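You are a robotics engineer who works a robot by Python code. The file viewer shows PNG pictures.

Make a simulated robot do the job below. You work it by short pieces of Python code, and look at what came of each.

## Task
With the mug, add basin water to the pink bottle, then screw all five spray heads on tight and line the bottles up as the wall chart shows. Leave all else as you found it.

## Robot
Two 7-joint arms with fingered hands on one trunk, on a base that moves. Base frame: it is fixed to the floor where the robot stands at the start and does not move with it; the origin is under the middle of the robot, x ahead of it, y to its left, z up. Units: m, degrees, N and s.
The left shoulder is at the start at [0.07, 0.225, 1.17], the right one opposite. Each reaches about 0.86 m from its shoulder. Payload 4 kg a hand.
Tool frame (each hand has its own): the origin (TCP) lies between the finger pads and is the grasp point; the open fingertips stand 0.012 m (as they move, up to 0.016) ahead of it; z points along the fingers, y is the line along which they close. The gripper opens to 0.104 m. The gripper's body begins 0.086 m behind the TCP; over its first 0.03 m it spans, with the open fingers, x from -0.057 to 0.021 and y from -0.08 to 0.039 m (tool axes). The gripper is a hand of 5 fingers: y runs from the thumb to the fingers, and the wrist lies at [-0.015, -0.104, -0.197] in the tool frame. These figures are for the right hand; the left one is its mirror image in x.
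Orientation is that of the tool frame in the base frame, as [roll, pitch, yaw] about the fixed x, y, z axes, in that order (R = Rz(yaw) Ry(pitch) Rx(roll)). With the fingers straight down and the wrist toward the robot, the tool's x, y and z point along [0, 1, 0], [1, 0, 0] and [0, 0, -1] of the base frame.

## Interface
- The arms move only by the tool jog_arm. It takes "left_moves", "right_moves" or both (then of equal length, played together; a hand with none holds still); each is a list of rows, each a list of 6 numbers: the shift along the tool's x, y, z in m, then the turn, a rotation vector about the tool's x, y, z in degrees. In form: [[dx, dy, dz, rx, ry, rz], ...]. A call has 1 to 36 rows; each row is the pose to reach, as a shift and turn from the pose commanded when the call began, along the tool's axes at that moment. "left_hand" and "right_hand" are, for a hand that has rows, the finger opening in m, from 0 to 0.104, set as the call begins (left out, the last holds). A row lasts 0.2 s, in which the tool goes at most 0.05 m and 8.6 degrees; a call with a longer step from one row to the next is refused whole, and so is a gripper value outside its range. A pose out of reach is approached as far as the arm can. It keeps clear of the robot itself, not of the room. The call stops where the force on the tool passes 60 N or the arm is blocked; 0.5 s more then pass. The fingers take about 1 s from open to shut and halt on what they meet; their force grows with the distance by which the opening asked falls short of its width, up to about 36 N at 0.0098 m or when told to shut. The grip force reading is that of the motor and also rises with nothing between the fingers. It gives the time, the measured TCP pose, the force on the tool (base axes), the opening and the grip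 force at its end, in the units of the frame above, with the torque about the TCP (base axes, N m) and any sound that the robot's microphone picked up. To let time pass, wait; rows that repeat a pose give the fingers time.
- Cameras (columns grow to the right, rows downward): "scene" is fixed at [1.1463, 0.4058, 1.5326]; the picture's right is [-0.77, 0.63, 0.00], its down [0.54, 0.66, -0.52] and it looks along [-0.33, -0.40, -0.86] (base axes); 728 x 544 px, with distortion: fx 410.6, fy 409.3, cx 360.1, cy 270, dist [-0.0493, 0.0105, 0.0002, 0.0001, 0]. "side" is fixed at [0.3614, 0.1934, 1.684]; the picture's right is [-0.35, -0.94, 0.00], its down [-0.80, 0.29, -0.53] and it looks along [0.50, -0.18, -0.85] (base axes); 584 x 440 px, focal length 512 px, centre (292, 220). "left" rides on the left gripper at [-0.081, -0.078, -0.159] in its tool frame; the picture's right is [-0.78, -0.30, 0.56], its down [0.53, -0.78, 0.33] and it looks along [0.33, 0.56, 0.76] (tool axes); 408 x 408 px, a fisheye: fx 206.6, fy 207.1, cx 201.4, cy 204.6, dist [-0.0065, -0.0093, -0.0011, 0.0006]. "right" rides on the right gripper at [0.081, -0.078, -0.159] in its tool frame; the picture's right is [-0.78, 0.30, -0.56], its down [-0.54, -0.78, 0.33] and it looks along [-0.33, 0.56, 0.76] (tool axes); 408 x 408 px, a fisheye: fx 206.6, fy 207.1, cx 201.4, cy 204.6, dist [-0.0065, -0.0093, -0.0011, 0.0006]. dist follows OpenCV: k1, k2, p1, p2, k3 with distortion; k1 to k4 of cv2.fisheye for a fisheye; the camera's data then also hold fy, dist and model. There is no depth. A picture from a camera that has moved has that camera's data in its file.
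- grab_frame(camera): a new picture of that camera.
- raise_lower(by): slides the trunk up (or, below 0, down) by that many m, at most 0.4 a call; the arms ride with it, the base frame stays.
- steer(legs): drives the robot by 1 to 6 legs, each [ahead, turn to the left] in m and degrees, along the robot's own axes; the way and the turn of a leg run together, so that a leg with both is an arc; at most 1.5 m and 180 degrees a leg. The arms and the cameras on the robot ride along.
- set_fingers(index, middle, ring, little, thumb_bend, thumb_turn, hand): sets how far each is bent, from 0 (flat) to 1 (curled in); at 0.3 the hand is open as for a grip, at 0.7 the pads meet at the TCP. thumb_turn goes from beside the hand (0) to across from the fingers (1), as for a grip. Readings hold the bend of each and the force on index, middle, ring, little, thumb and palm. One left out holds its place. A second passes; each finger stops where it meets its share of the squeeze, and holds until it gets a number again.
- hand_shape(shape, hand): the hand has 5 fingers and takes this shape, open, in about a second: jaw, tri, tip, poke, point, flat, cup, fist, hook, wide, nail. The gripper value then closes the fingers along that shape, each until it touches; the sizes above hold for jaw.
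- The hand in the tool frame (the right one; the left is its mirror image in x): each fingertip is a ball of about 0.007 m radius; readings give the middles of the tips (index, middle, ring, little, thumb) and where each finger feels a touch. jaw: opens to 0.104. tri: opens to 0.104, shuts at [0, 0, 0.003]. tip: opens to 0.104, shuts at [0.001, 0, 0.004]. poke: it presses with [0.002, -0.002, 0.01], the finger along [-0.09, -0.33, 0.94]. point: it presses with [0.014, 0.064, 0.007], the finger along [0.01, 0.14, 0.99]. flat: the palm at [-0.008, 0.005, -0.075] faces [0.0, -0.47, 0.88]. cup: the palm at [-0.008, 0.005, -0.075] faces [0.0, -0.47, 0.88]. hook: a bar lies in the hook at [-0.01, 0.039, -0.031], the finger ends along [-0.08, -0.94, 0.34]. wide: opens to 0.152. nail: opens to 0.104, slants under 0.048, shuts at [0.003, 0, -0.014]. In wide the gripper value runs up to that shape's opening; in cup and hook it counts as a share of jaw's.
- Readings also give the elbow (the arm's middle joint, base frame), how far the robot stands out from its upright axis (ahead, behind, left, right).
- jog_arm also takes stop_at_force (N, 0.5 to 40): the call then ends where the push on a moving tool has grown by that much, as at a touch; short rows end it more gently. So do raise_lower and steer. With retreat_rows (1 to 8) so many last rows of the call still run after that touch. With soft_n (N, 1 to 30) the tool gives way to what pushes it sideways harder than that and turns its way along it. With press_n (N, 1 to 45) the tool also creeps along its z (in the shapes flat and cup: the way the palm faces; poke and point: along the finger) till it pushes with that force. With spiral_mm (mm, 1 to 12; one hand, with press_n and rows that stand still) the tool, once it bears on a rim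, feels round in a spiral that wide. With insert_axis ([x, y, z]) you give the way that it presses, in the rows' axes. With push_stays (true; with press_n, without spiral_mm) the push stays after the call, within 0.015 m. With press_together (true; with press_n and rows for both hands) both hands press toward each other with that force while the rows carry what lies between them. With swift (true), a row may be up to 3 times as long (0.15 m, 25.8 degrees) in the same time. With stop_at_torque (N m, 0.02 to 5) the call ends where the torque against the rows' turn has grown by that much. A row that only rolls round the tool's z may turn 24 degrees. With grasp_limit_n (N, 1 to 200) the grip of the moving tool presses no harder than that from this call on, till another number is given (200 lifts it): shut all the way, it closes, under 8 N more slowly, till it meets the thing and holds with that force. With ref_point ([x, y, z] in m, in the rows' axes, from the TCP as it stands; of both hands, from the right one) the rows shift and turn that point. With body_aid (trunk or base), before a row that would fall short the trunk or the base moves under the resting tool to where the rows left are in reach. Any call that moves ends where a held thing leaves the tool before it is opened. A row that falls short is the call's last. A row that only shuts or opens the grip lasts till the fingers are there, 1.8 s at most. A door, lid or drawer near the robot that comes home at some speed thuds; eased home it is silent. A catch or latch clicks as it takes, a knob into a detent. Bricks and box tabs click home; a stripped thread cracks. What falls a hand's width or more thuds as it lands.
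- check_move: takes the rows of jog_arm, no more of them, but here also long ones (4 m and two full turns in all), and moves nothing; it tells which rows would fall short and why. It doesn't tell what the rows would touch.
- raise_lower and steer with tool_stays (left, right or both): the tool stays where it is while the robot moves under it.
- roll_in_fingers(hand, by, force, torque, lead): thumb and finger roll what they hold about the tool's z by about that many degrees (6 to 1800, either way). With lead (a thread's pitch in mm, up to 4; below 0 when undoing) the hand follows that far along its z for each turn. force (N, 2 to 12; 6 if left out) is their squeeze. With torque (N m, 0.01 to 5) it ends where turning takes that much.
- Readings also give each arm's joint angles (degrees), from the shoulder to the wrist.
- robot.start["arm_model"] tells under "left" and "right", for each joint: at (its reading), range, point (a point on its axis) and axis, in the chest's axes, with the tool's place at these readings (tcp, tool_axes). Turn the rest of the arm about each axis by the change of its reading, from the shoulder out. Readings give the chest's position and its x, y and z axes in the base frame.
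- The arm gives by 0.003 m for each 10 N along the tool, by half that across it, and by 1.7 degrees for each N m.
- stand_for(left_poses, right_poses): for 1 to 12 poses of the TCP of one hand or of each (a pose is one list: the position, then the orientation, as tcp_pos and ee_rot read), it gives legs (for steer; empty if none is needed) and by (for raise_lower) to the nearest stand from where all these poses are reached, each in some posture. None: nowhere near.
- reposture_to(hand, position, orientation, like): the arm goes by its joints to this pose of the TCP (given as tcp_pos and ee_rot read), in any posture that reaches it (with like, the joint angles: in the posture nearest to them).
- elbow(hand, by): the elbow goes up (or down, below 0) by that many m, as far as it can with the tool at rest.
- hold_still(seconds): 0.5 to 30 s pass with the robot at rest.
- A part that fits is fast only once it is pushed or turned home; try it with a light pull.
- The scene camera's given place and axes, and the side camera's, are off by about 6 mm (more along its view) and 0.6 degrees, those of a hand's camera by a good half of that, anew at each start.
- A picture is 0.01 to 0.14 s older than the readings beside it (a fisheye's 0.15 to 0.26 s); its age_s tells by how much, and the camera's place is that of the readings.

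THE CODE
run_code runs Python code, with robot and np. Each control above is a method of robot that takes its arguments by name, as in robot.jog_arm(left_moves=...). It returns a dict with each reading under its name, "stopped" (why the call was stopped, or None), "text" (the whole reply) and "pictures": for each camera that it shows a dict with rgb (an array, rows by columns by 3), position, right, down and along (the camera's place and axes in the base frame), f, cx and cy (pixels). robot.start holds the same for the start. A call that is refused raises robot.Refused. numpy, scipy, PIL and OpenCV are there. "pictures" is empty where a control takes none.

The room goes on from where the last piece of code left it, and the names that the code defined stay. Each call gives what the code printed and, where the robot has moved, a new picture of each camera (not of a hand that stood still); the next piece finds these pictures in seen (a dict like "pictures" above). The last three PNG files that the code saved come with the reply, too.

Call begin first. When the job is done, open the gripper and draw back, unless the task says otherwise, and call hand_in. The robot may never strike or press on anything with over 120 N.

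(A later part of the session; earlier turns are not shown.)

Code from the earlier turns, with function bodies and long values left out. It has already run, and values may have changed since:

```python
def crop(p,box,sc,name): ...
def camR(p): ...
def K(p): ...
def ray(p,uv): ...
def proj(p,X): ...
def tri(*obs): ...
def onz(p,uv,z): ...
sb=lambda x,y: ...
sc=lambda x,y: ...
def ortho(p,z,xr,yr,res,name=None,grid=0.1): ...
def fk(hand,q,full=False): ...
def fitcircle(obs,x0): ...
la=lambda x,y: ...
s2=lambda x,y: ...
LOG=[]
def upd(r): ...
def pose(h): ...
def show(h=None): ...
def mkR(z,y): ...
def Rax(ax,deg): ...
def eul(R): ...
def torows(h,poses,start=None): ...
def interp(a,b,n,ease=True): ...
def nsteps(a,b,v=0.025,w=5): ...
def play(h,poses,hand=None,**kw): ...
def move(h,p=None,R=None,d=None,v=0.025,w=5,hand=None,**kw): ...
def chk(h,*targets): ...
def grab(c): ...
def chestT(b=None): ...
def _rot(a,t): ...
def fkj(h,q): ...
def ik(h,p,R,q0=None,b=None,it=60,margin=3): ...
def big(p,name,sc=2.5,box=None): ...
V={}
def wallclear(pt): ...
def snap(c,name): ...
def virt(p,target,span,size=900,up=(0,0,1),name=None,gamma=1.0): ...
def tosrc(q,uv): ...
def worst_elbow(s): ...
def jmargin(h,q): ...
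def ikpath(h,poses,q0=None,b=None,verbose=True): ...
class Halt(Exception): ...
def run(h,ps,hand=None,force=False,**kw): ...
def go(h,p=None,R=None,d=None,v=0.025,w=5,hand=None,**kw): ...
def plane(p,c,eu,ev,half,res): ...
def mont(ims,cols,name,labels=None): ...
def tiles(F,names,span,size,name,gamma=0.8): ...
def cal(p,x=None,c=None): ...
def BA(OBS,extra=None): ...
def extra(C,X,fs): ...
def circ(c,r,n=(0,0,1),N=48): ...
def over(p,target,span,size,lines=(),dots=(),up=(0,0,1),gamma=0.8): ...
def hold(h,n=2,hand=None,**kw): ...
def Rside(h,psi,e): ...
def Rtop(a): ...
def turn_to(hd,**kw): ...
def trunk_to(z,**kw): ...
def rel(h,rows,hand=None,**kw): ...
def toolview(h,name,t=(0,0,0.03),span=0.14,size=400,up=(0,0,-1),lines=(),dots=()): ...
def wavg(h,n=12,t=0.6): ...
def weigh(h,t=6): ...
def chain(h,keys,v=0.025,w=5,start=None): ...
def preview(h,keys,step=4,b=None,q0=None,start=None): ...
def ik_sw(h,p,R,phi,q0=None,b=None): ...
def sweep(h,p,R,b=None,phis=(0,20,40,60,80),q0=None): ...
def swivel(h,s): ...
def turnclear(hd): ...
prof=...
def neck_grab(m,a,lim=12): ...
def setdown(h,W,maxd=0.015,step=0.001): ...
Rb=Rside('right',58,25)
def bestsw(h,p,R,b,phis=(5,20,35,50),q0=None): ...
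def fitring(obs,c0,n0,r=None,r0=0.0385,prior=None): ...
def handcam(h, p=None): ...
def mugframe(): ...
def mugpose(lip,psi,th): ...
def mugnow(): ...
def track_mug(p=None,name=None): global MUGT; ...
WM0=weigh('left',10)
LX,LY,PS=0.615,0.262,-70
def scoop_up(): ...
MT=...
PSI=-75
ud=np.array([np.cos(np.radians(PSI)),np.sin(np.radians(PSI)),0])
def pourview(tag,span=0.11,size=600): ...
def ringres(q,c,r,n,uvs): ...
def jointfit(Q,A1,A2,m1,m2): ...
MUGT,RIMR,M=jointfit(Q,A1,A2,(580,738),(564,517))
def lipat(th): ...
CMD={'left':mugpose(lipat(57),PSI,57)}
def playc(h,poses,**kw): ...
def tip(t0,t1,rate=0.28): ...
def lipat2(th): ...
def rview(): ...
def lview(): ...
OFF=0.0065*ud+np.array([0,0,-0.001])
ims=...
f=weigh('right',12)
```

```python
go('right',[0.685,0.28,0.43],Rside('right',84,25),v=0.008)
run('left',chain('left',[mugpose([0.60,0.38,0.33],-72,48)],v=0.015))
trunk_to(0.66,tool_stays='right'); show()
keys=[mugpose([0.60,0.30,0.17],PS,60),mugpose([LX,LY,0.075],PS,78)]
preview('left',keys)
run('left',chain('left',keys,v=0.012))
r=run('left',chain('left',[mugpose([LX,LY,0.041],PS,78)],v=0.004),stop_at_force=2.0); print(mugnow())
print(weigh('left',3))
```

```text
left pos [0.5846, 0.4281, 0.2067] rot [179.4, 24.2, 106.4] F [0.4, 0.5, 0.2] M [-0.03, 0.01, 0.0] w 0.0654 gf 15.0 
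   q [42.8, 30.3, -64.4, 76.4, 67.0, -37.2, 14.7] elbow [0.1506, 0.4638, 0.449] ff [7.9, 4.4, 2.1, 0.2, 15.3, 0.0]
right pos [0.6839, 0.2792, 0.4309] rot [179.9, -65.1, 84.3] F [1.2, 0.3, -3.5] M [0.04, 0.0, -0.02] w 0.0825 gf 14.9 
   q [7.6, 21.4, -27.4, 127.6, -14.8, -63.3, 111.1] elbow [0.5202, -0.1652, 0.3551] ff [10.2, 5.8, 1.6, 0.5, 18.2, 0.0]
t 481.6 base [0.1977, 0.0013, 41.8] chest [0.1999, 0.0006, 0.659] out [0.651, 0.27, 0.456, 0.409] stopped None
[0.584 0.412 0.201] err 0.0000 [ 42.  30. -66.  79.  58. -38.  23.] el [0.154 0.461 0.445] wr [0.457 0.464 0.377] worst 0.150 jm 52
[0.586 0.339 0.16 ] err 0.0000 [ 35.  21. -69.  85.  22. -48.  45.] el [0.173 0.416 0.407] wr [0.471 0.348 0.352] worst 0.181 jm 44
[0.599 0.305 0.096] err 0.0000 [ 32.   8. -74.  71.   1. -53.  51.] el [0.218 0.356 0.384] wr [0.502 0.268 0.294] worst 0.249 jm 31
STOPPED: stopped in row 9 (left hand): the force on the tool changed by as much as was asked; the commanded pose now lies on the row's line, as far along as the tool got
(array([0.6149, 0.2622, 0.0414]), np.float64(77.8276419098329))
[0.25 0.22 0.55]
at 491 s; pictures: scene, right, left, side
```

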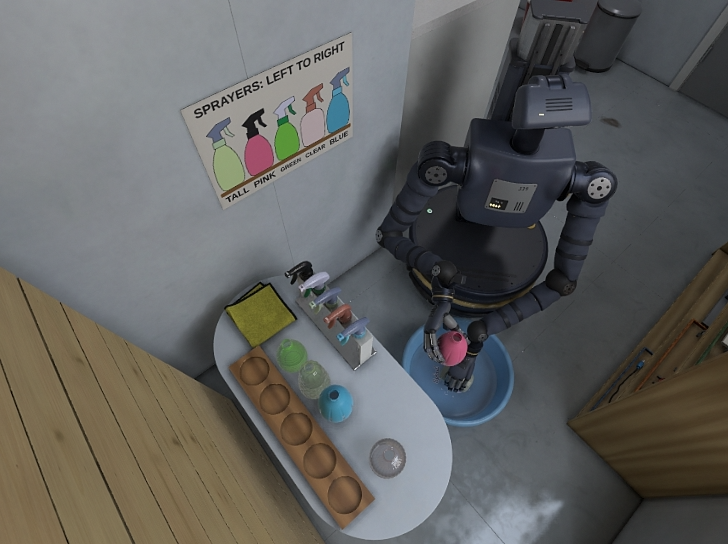

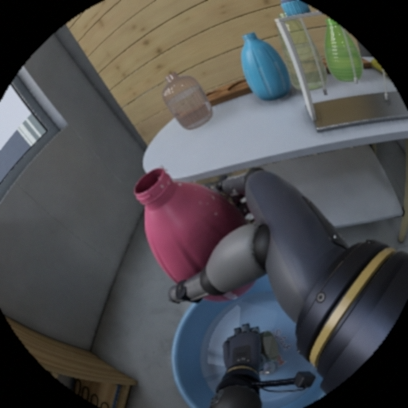

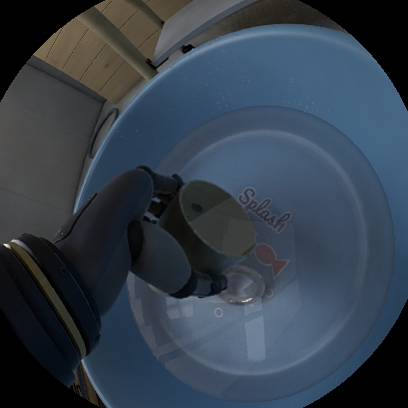

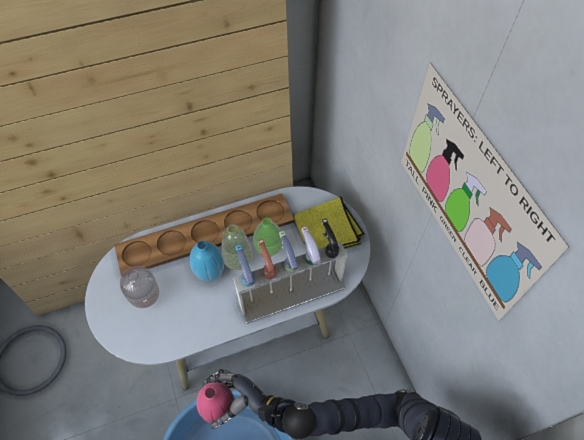

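```python
ps=[]
for th in np.arange(75,44,-3.0):
    t=np.radians(th); zl=0.013+max(0.048*np.cos(t)+0.02*np.sin(t),0.097*np.cos(t)+0.001); ps.append(mugpose([LX,LY,zl],PS,th))
ps+=chain('left',[mugpose([LX,LY,0.17],PS,42)],v=0.01,start=ps[-1]); run('left',ps)
w=weigh('left',15); print(w,'ml',(WM0[2]-w[2])/9.81*1000,'bottle',LOG[-1]['right_mean force'])
run('left',chain('left',[mugpose([0.60,0.375,0.22],-75,42)],v=0.012))
trunk_to(0.78,tool_stays='right')
go('right',[0.66,0.295,0.36],Rside('right',85,25),v=0.008); show('right')
run('left',chain('left',[mugpose([0.605,0.385,0.47],PSI,42)],v=0.012))
snap('right','q1r'); snap('left','q1l'); snap('scene','q1s'); pp,RR=pose('right'); m=pp+RR@MT
Q=[over(n,m,0.06,400,[circ(m,0.0135),circ(m,0.0105)],up=(0.3,0,1)) for n in('q1r','q1l','q1s')]
L=[circ([m[0],m[1],m[2]-0.145+z],r) for z,r in prof]
mont([q['img'] for q in Q]+[over(n,m-[0,0,.06],0.2,400,L)['img'] for n in('q1r','q1l','q1s')],3,'a.png')
```

```text
[ 0.    0.05 -1.74] ml 88.68501529051987 bottle [0.02, -0.06, -2.96]
right pos [0.658, 0.2939, 0.3599] rot [180.0, -65.1, 85.3] F [0.1, -0.8, -2.3] M [0.01, 0.03, 0.01] w 0.0811 gf 15.3 
   q [-4.9, 12.6, -28.2, 98.9, -43.8, -31.0, 131.8] elbow [0.4348, -0.1721, 0.4565] ff [10.1, 5.7, 1.2, 0.2, 17.1, 0.0]
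t 517.4 base [0.1977, 0.0013, 41.8] chest [0.1986, 0.0007, 0.781] out [0.651, 0.27, 0.458, 0.357] stopped None
at 520 s; pictures: scene, right, left, side, a.png
```

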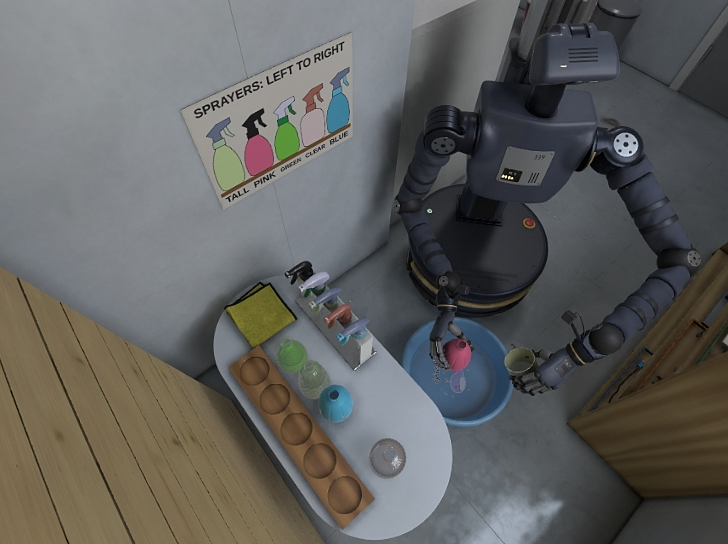

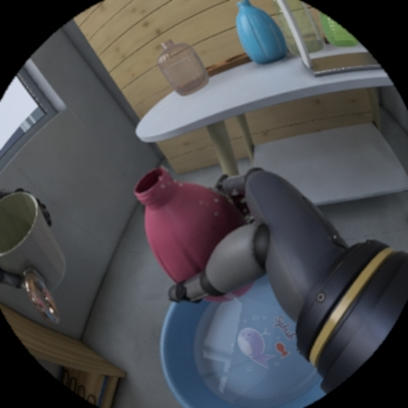

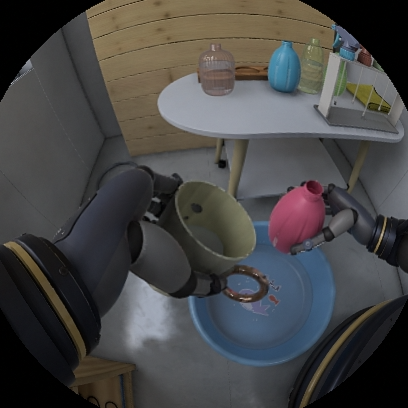

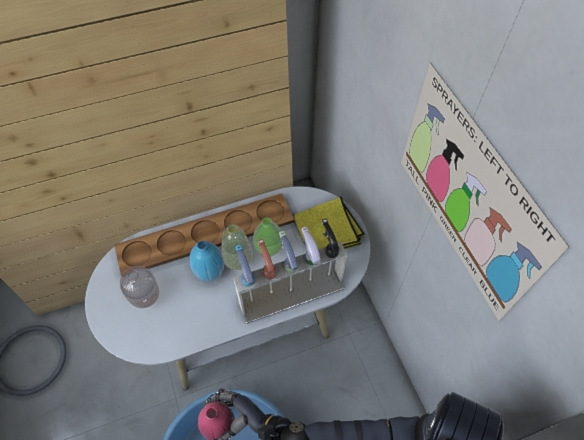

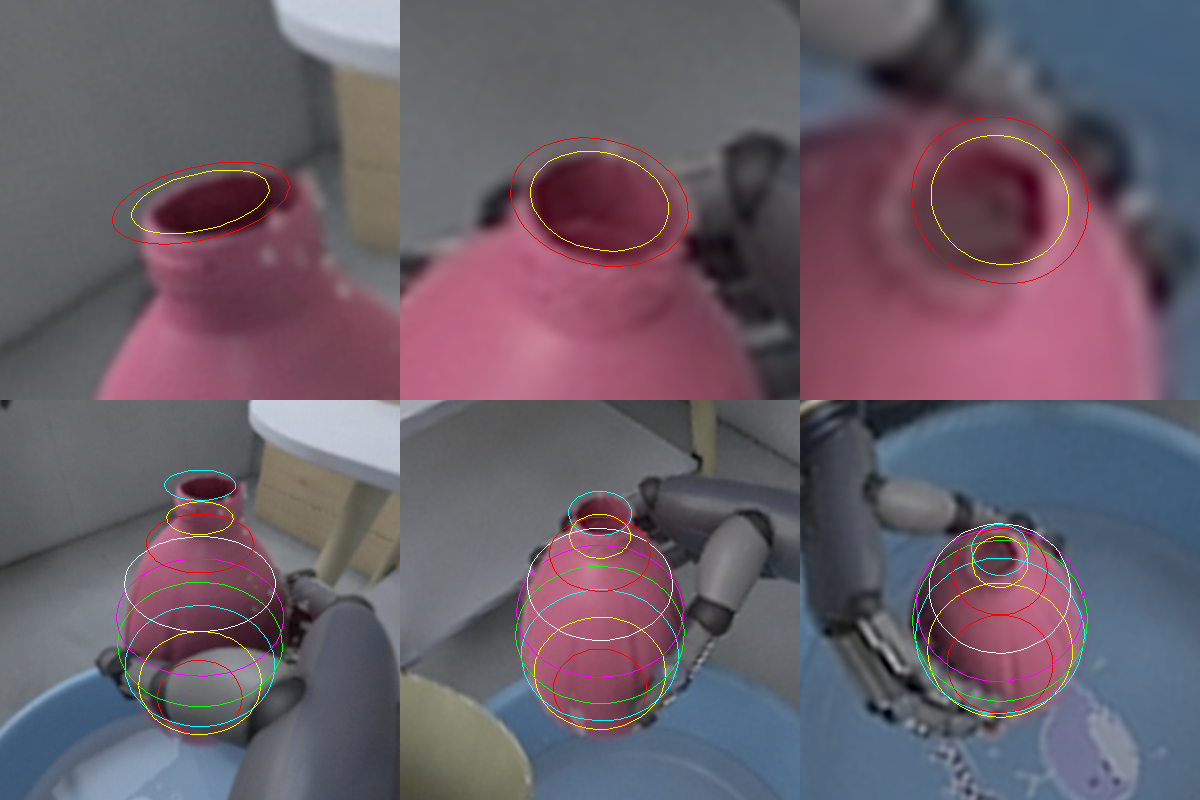

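```python
M,e=tri((Q[0],(220,204)),(Q[1],(204,204)),(Q[2],(190,205))); print(M,e)
run('left',chain('left',[mugpose(M-0.015*ud+[0,0,0.028],PSI,57)],v=0.01,w=2))
snap('right','q2r'); snap('left','q2l')
p,R=pose('left'); cw=p+R@MUGT[0]
Q=[over('q2'+k,(cw+M)/2+[0,0,0.005],0.135,900,[circ(cw,RIMR,R@MUGT[1])],gamma=0.6) for k in 'rl']
mont([q['img'] for q in Q],2,'a.png'); show('left'); print(LOG[-3].get('left_touch'))
```

```text
[0.6581 0.2848 0.4433] [0.001, 0.0007, 0.0007]
left pos [0.6414, 0.3486, 0.4731] rot [179.8, 15.3, 103.8] F [0.6, 0.6, -1.2] M [-0.03, -0.04, 0.01] w 0.0649 gf 15.3 
   q [68.0, 25.2, -81.8, 92.5, 55.1, -52.0, 48.3] elbow [0.231, 0.4945, 0.6704] ff [7.9, 4.7, 2.4, 0.1, 15.9, 0.0]
t 522.5 base [0.1977, 0.0013, 41.8] chest [0.1986, 0.0004, 0.7814] out [0.64, 0.27, 0.415, 0.357] stopped None
[[-0.0068, 0.037, -0.004], [0.0111, 0.0368, 0.0036], [0.0262, 0.0357, 0.0013], None, [0.0003, -0.0357, 0.0019]]
at 523 s; pictures: scene, left, side, a.png
```

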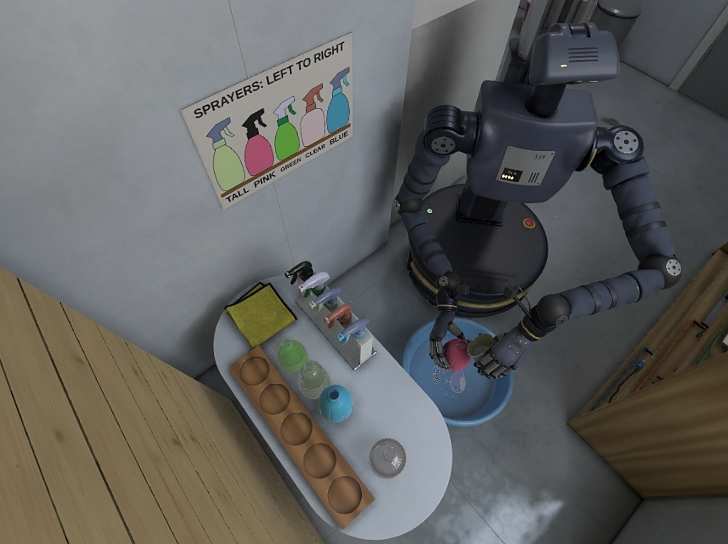

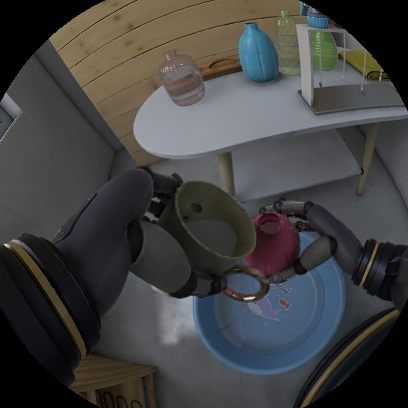

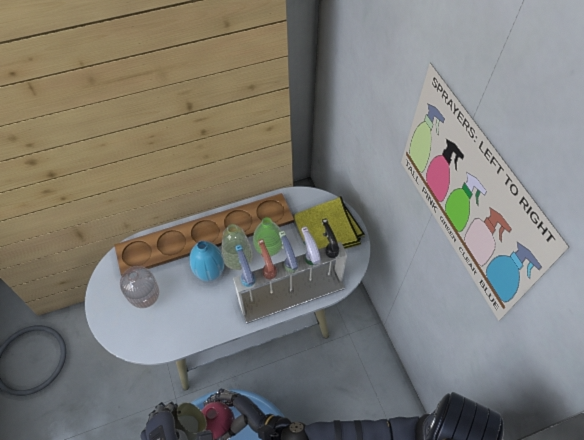

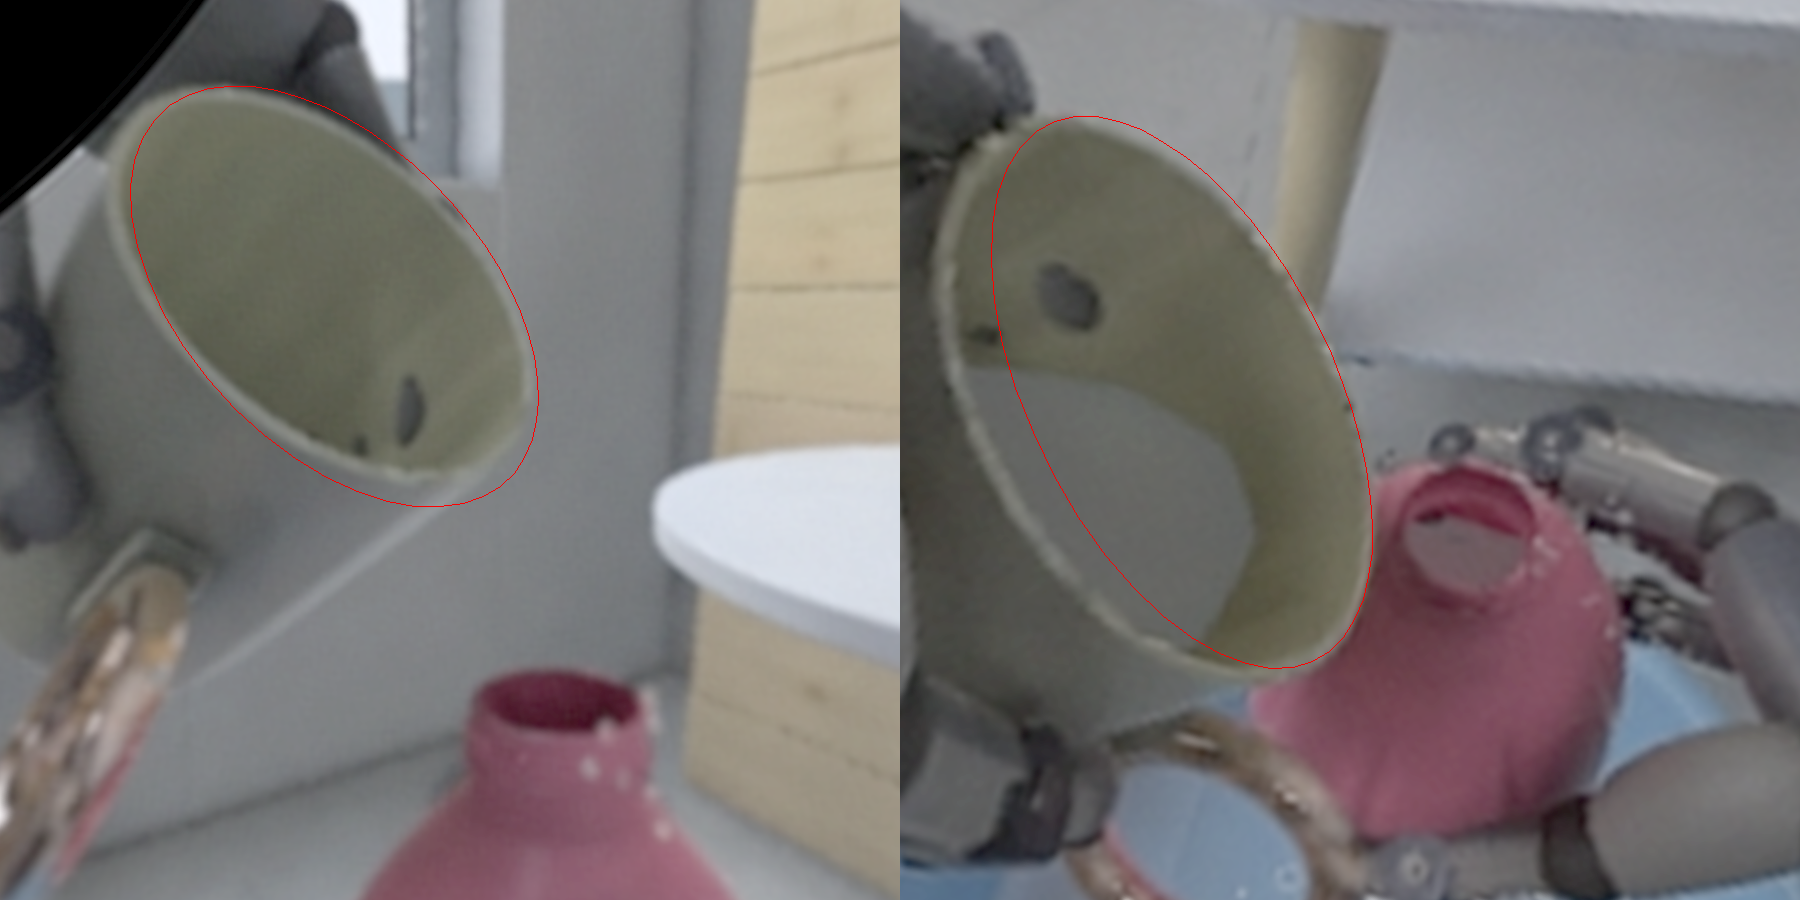

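```python
A1=np.array([(116,190),(128,128),(165,100),(220,94),(300,113),(380,155),(450,215),(500,280),(526,350),(526,410),(500,452),(450,476),(390,473),(310,445),(220,380),(150,290)],float)
A2=np.array([(943,280),(955,190),(1000,136),(1060,119),(1130,135),(1200,180),(1280,268),(1330,360),(1364,470),(1367,560),(1345,635),(1300,668),(1240,672),(1170,648),(1090,590),(1020,505),(965,395)],float)-[900,0]
MUGT,RIMR,M=jointfit(Q,A1,A2,(560,702),(569,530)); print(MUGT,mugnow())
OFF=0.002*ud+np.array([0,0,-0.001])
run('left',chain('left',[mugpose(lipat2(62)+[0,0,0.006],PSI,60),mugpose(lipat2(63),PSI,63)],v=0.005,w=1.5)); CMD['left']=mugpose(lipat2(63),PSI,63)
Q=pourview('q3',0.08,700); mont([q['img'] for q in Q],2,'a.png'); print(mugnow())
```

```text
rms 1.2060596372961696 r 0.0382514698369761 off [-0.0015 -0.0019  0.0005] mouth [0.6578 0.2815 0.4436]
(array([-0.0343,  0.0001, -0.0233]), array([-0.9267,  0.0212, -0.3751])) (array([0.6539, 0.3   , 0.4743]), np.float64(52.668624491571684))
(array([0.659 , 0.2803, 0.4571]), np.float64(62.96577031811506))
at 525 s; pictures: scene, left, side, a.png
```

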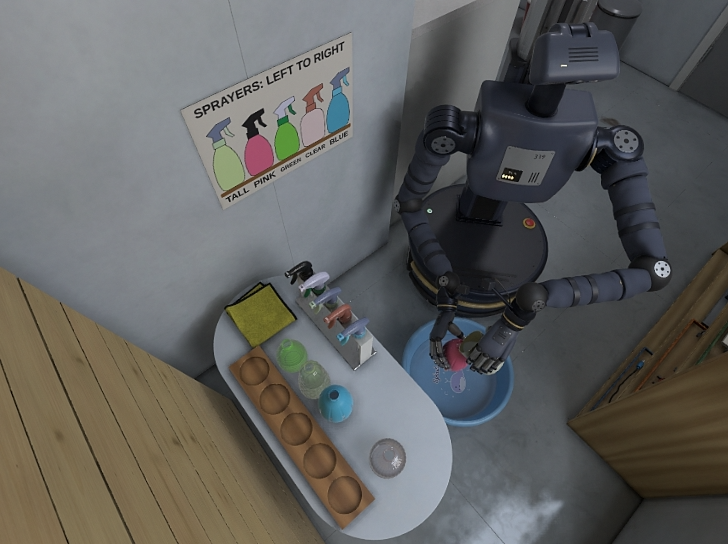

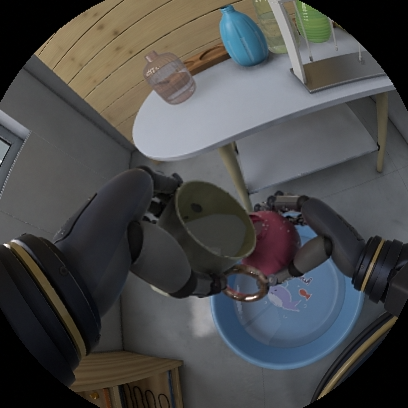

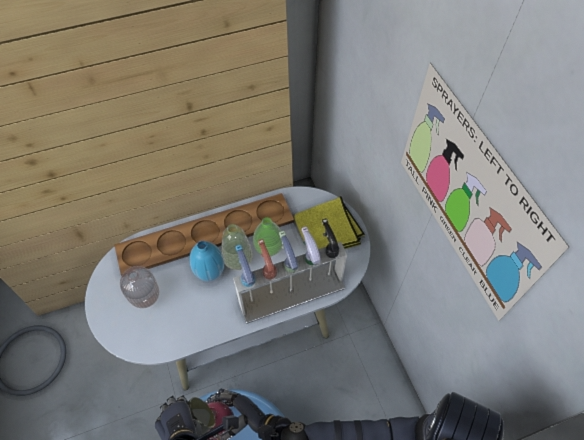

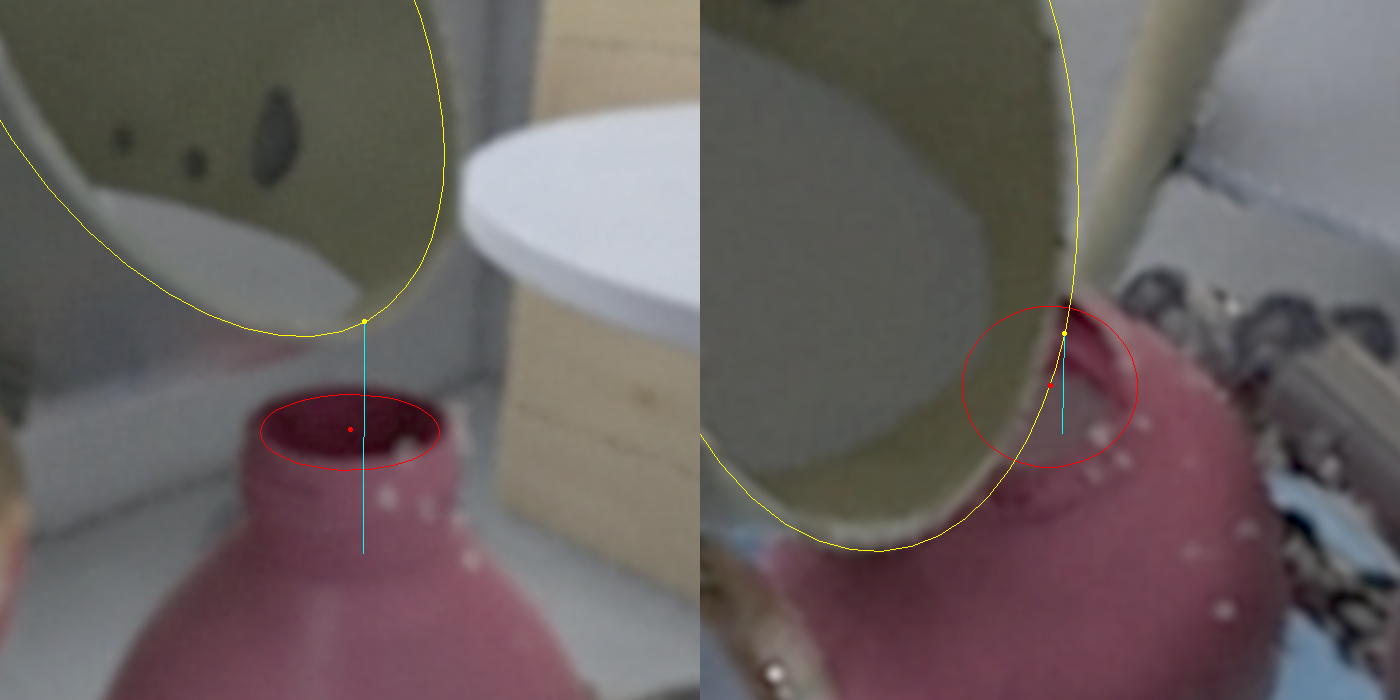

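```python
OFF=-0.0003*ud+np.array([0,0,-0.0015])
def lipat2(th): return M-0.002*ud+OFF+[0,0,0.001+max(0.005+0.0155/np.tan(np.radians(min(th,88))),0.007)]
ims=[]
for a,b in((63,68),(68,70),(70,72),(72,74)):
    tip(a,b,0.4 if a<65 else 0.15); ims+=[rview(),lview()]
mont(ims[0::2]+ims[1::2],4,'a.png')
f=weigh('right',6); print('bottle',f,'mug',LOG[-1]['left_mean force'])
```

```text
bottle [ 0.12  0.05 -3.27] mug [-0.03, -0.05, -1.37]
at 544 s; pictures: scene, left, side, a.png
```

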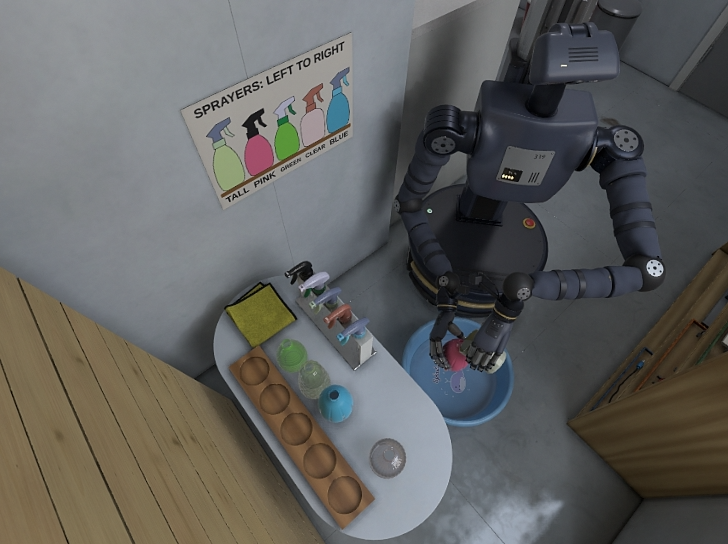

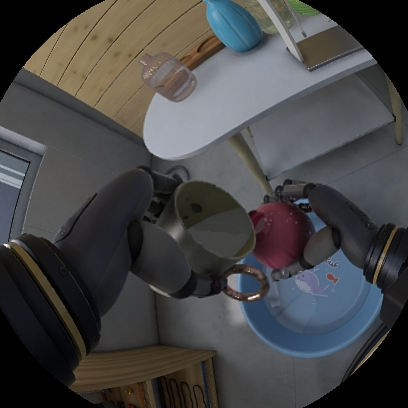

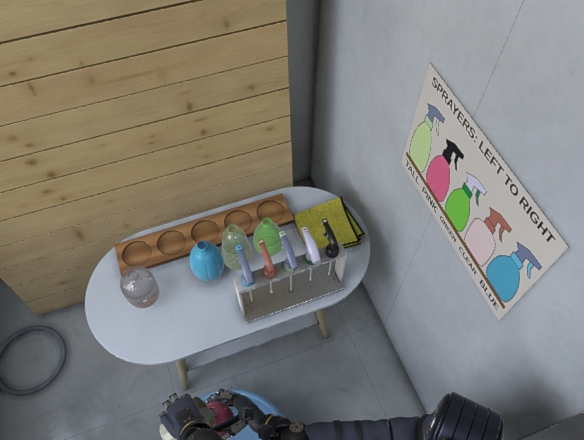

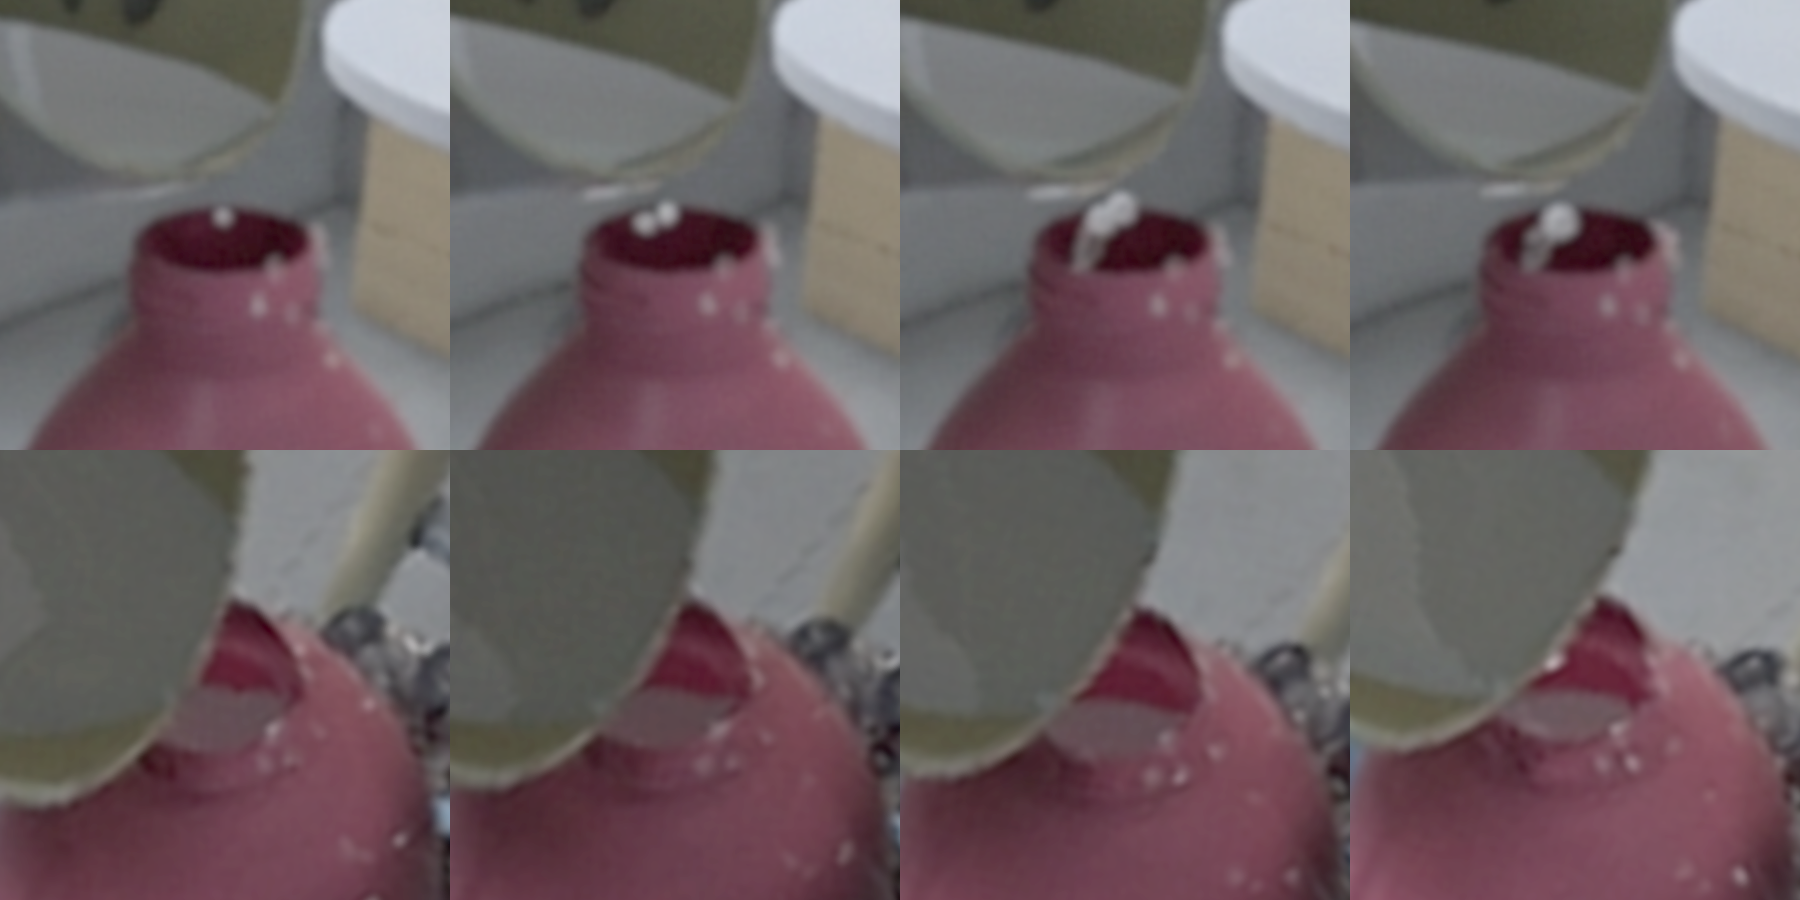

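```python
ims=[]
for a,b in((74,77),(77,80),(80,83),(83,86)):
    tip(a,b,0.14); ims+=[rview(),lview()]
mont(ims[0::2]+ims[1::2],4,'a.png')
f=weigh('right',10); print('bottle',f,'mug',LOG[-1]['left_mean force']); show()
```

```text
bottle [ 0.   -0.04 -3.73] mug [-0.02, -0.03, -0.89]
left pos [0.6482, 0.3235, 0.478] rot [-179.9, -17.9, 103.8] F [0.6, -0.4, -0.1] M [-0.02, -0.05, 0.02] w 0.0641 gf 14.7 
   q [76.3, 8.6, -93.7, 92.6, 35.7, -79.2, 56.8] elbow [0.3165, 0.4505, 0.7019] ff [8.2, 4.2, 2.1, 0.8, 16.2, 0.1]
right pos [0.658, 0.2943, 0.3601] rot [180.0, -65.1, 85.3] F [0.4, -0.4, -3.2] M [0.02, -0.05, 0.0] w 0.0811 gf 15.2 
   q [-4.7, 12.8, -28.5, 98.8, -43.9, -31.2, 132.1] elbow [0.438, -0.1751, 0.4581] ff [10.0, 5.6, 1.3, 0.3, 17.1, 0.1]
t 575.7 base [0.1977, 0.0013, 41.8] chest [0.1987, 0.0002, 0.7819] out [0.617, 0.27, 0.31, 0.358] stopped None
at 576 s; pictures: scene, left, side, a.png
```

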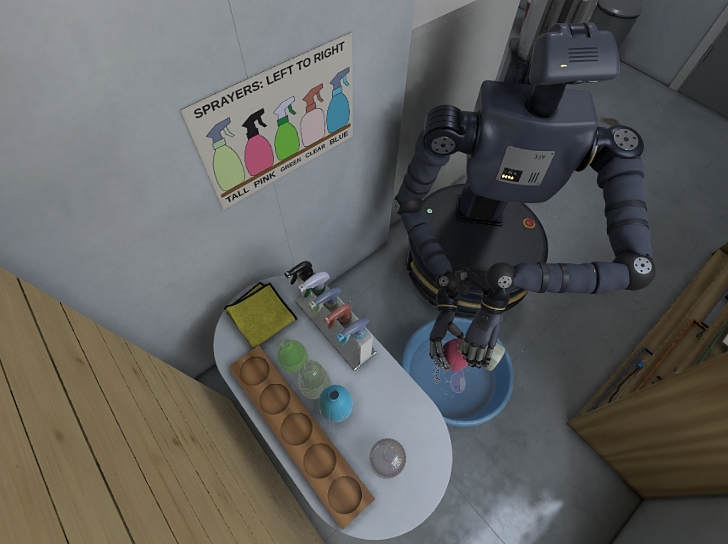

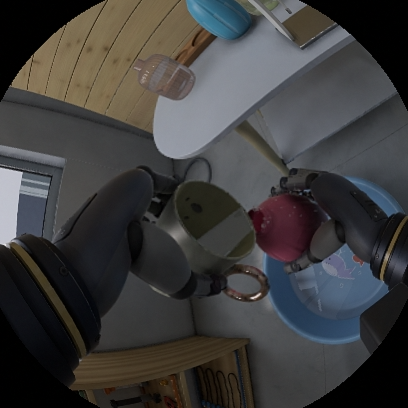

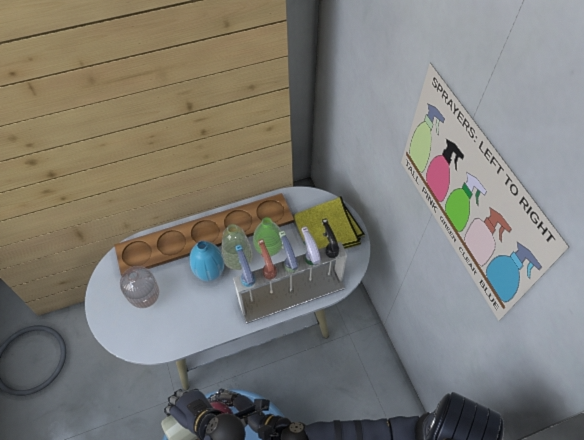

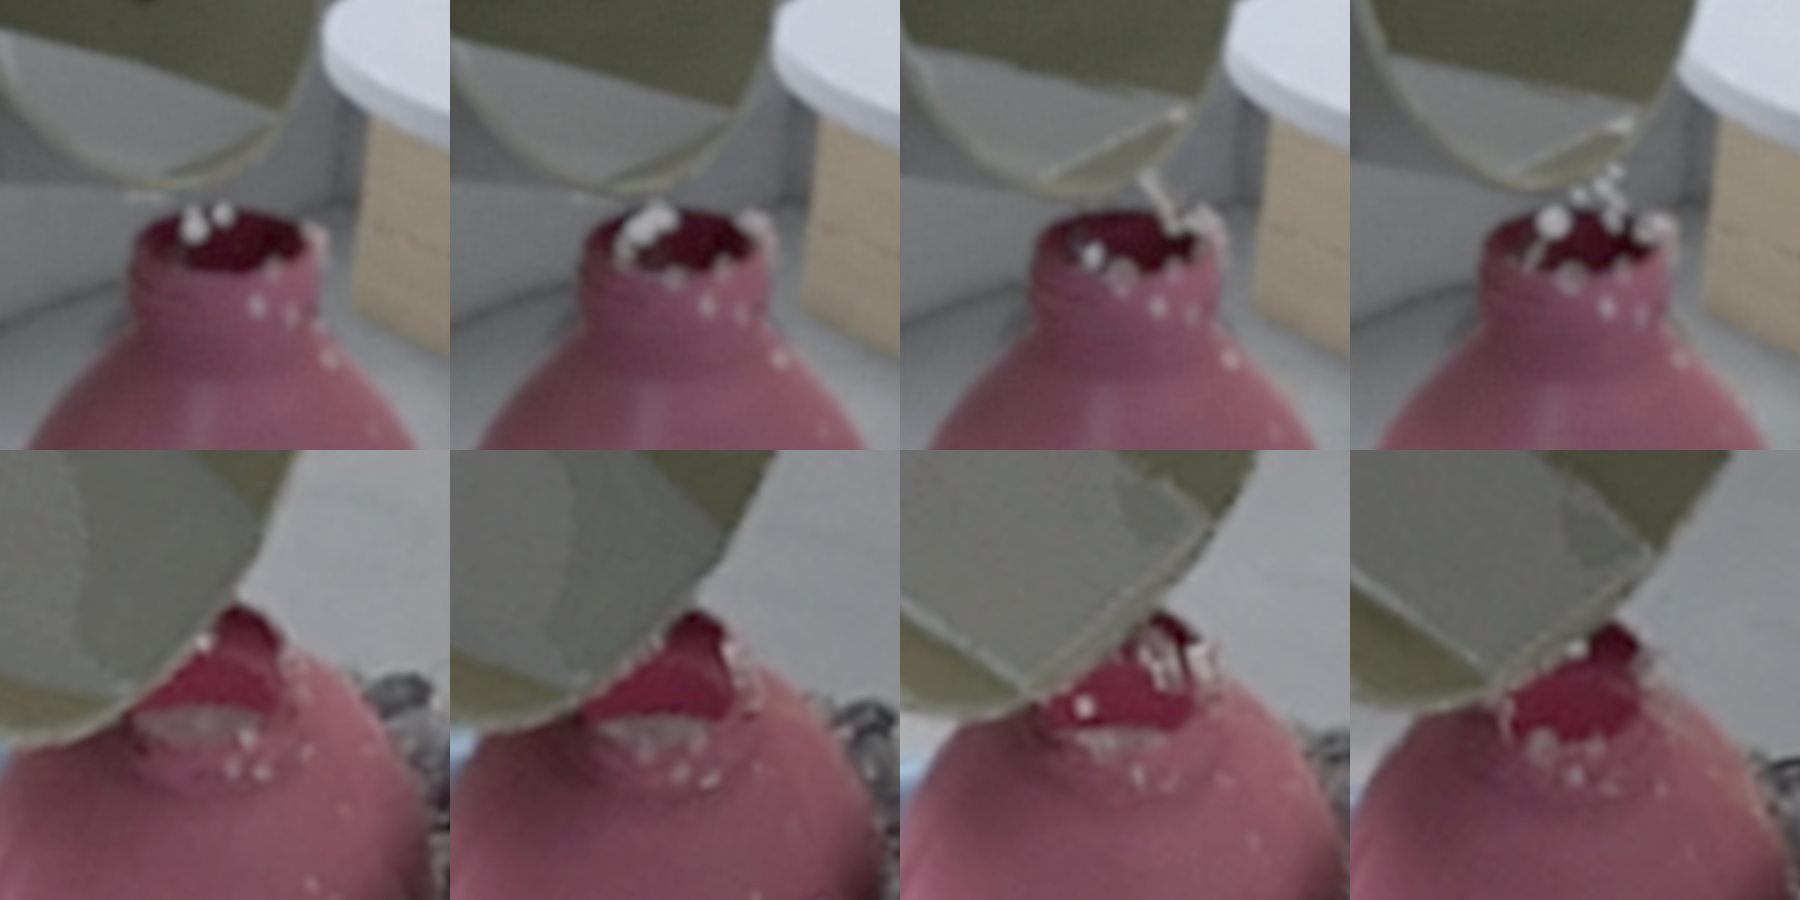

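```python
tip(86,78,1.0)
playc('left',interp(CMD['left'],mugpose(M+[0,0,0.03]-0.01*ud,PSI,62),8))
run('left',chain('left',[mugpose([0.605,0.385,0.47],PSI,45)],v=0.012,w=3))
print(weigh('right',15))
snap('right','u1r'); snap('left','u1l'); snap('scene','u1s')
# tilt of the bottle in the hand
m=M
L=[circ([m[0],m[1],m[2]-0.145+z],r) for z,r in prof]
mont([over(n,m-[0,0,.07],0.19,600,L)['img'] for n in('u1r','u1l','u1s')],3,'a.png')
keys=[([0.74,0.30,0.49],Rside('right',76,25)),([0.86,0.33,0.495],Rside('right',62,25)),([0.905,0.345,0.485],Rb)]
preview('right',keys);
```

```text
[ 0.01 -0.05 -3.68]
[0.666 0.295 0.373] err 0.0000 [ -4.  14. -29. 100. -42. -33. 131.] el [ 0.444 -0.173  0.46 ] wr [0.544 0.121 0.442] worst 0.134 jm 36
[0.721 0.299 0.459] err 0.0000 [  5.  16. -28. 109. -29. -49. 122.] el [ 0.49  -0.152  0.467] wr [0.58  0.139 0.529] worst 0.149 jm 35
[0.785 0.311 0.492] err 0.0000 [ 14.  14. -25. 103. -28. -55. 121.] el [ 0.518 -0.108  0.475] wr [0.625 0.171 0.562] worst 0.181 jm 36
[0.883 0.338 0.49 ] err 0.0000 [ 27.   8. -21.  82. -35. -53. 127.] el [ 0.549 -0.036  0.5  ] wr [0.699 0.229 0.56 ] worst 0.243 jm 30
[0.905 0.345 0.485] err 0.0000 [ 31.   6. -20.  75. -37. -51. 130.] el [ 0.558 -0.019  0.511] wr [0.718 0.243 0.555] worst 0.260 jm 29
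at 597 s; pictures: scene, left, side, a.png
```

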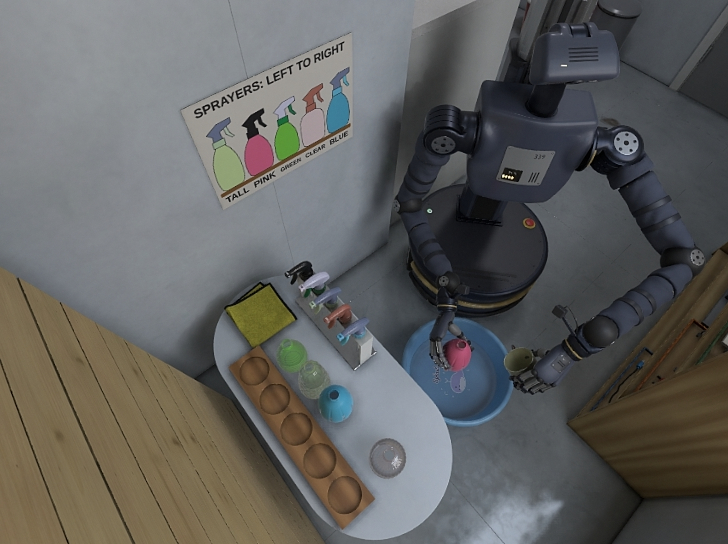

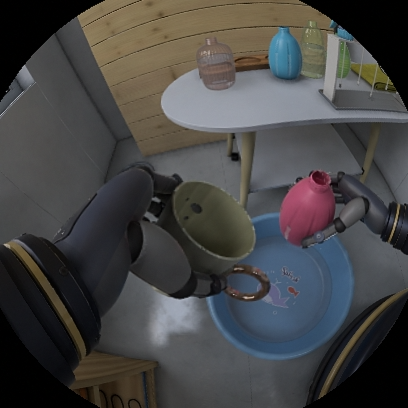

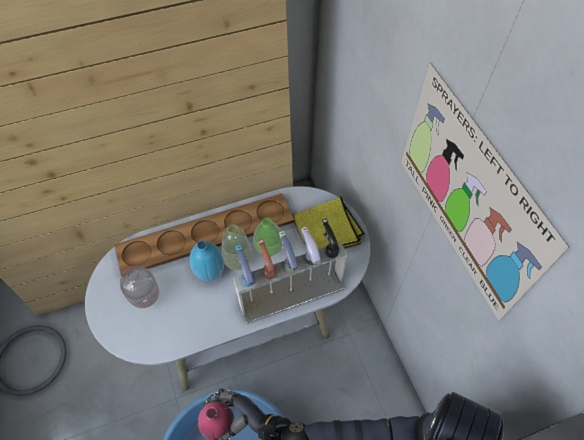

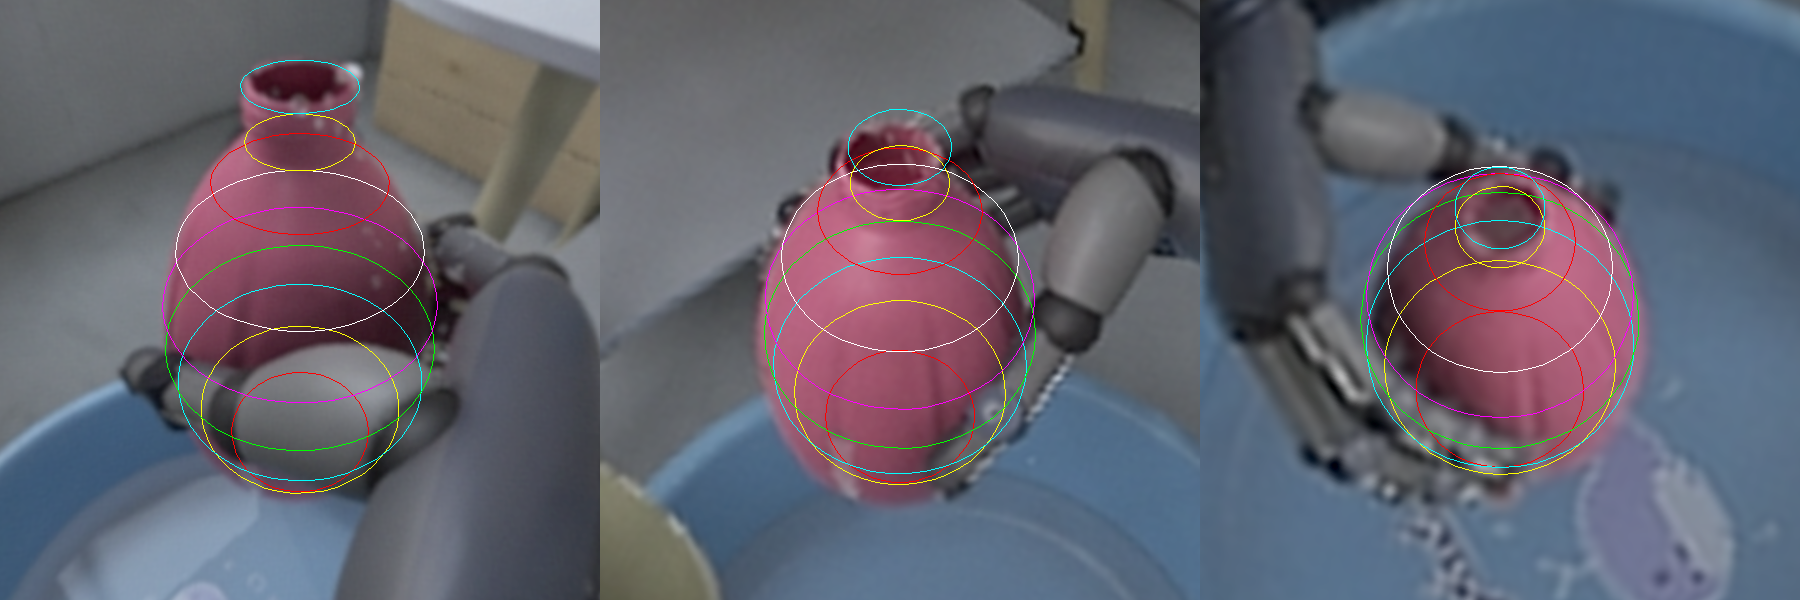

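```python
Rb2=Rside('right',58,27)
keys=[([0.74,0.30,0.495],Rside('right',76,26)),([0.86,0.33,0.495],Rside('right',62,27)),([0.905,0.345,0.482],Rb2)]
run('right',chain('right',keys,v=0.01,w=2))
setdown('right',3.7,0.025); show('right')
hold('right',3,0.092); hold('right',3,0.104)
r=go('right',pose('right')[0]-0.10*Rb2[:,2],Rb2,v=0.006); 
snap('right','v1r'); snap('scene','v1s'); snap('side','v1d')
S=np.array([0.902,0.34,0.555])
Q=[over(n,S,0.06,400,[circ(S,0.0135),circ(S,0.0105)],up=(0.3,0,1)) for n in('v1r','v1s','v1d')]
mont([q['img'] for q in Q],3,'a.png')
```

```text
down after 10 [-0.95 -0.21 -0.71] [0.905, 0.3445, 0.4724]
right pos [0.905, 0.3445, 0.4724] rot [179.2, -63.1, 58.6] F [-0.2, 0.0, 0.6] M [0.0, -0.04, -0.01] w 0.0808 gf 15.1 
   q [33.1, 10.7, -27.7, 73.1, -33.3, -55.1, 134.9] elbow [0.5801, -0.029, 0.5185] ff [10.0, 5.7, 1.2, 0.1, 16.9, 0.0]
t 620.3 base [0.1977, 0.0013, 41.8] chest [0.1985, 0.0013, 0.7834] out [0.784, 0.27, 0.488, 0.349] stopped None
at 627 s; pictures: scene, right, side, a.png
```

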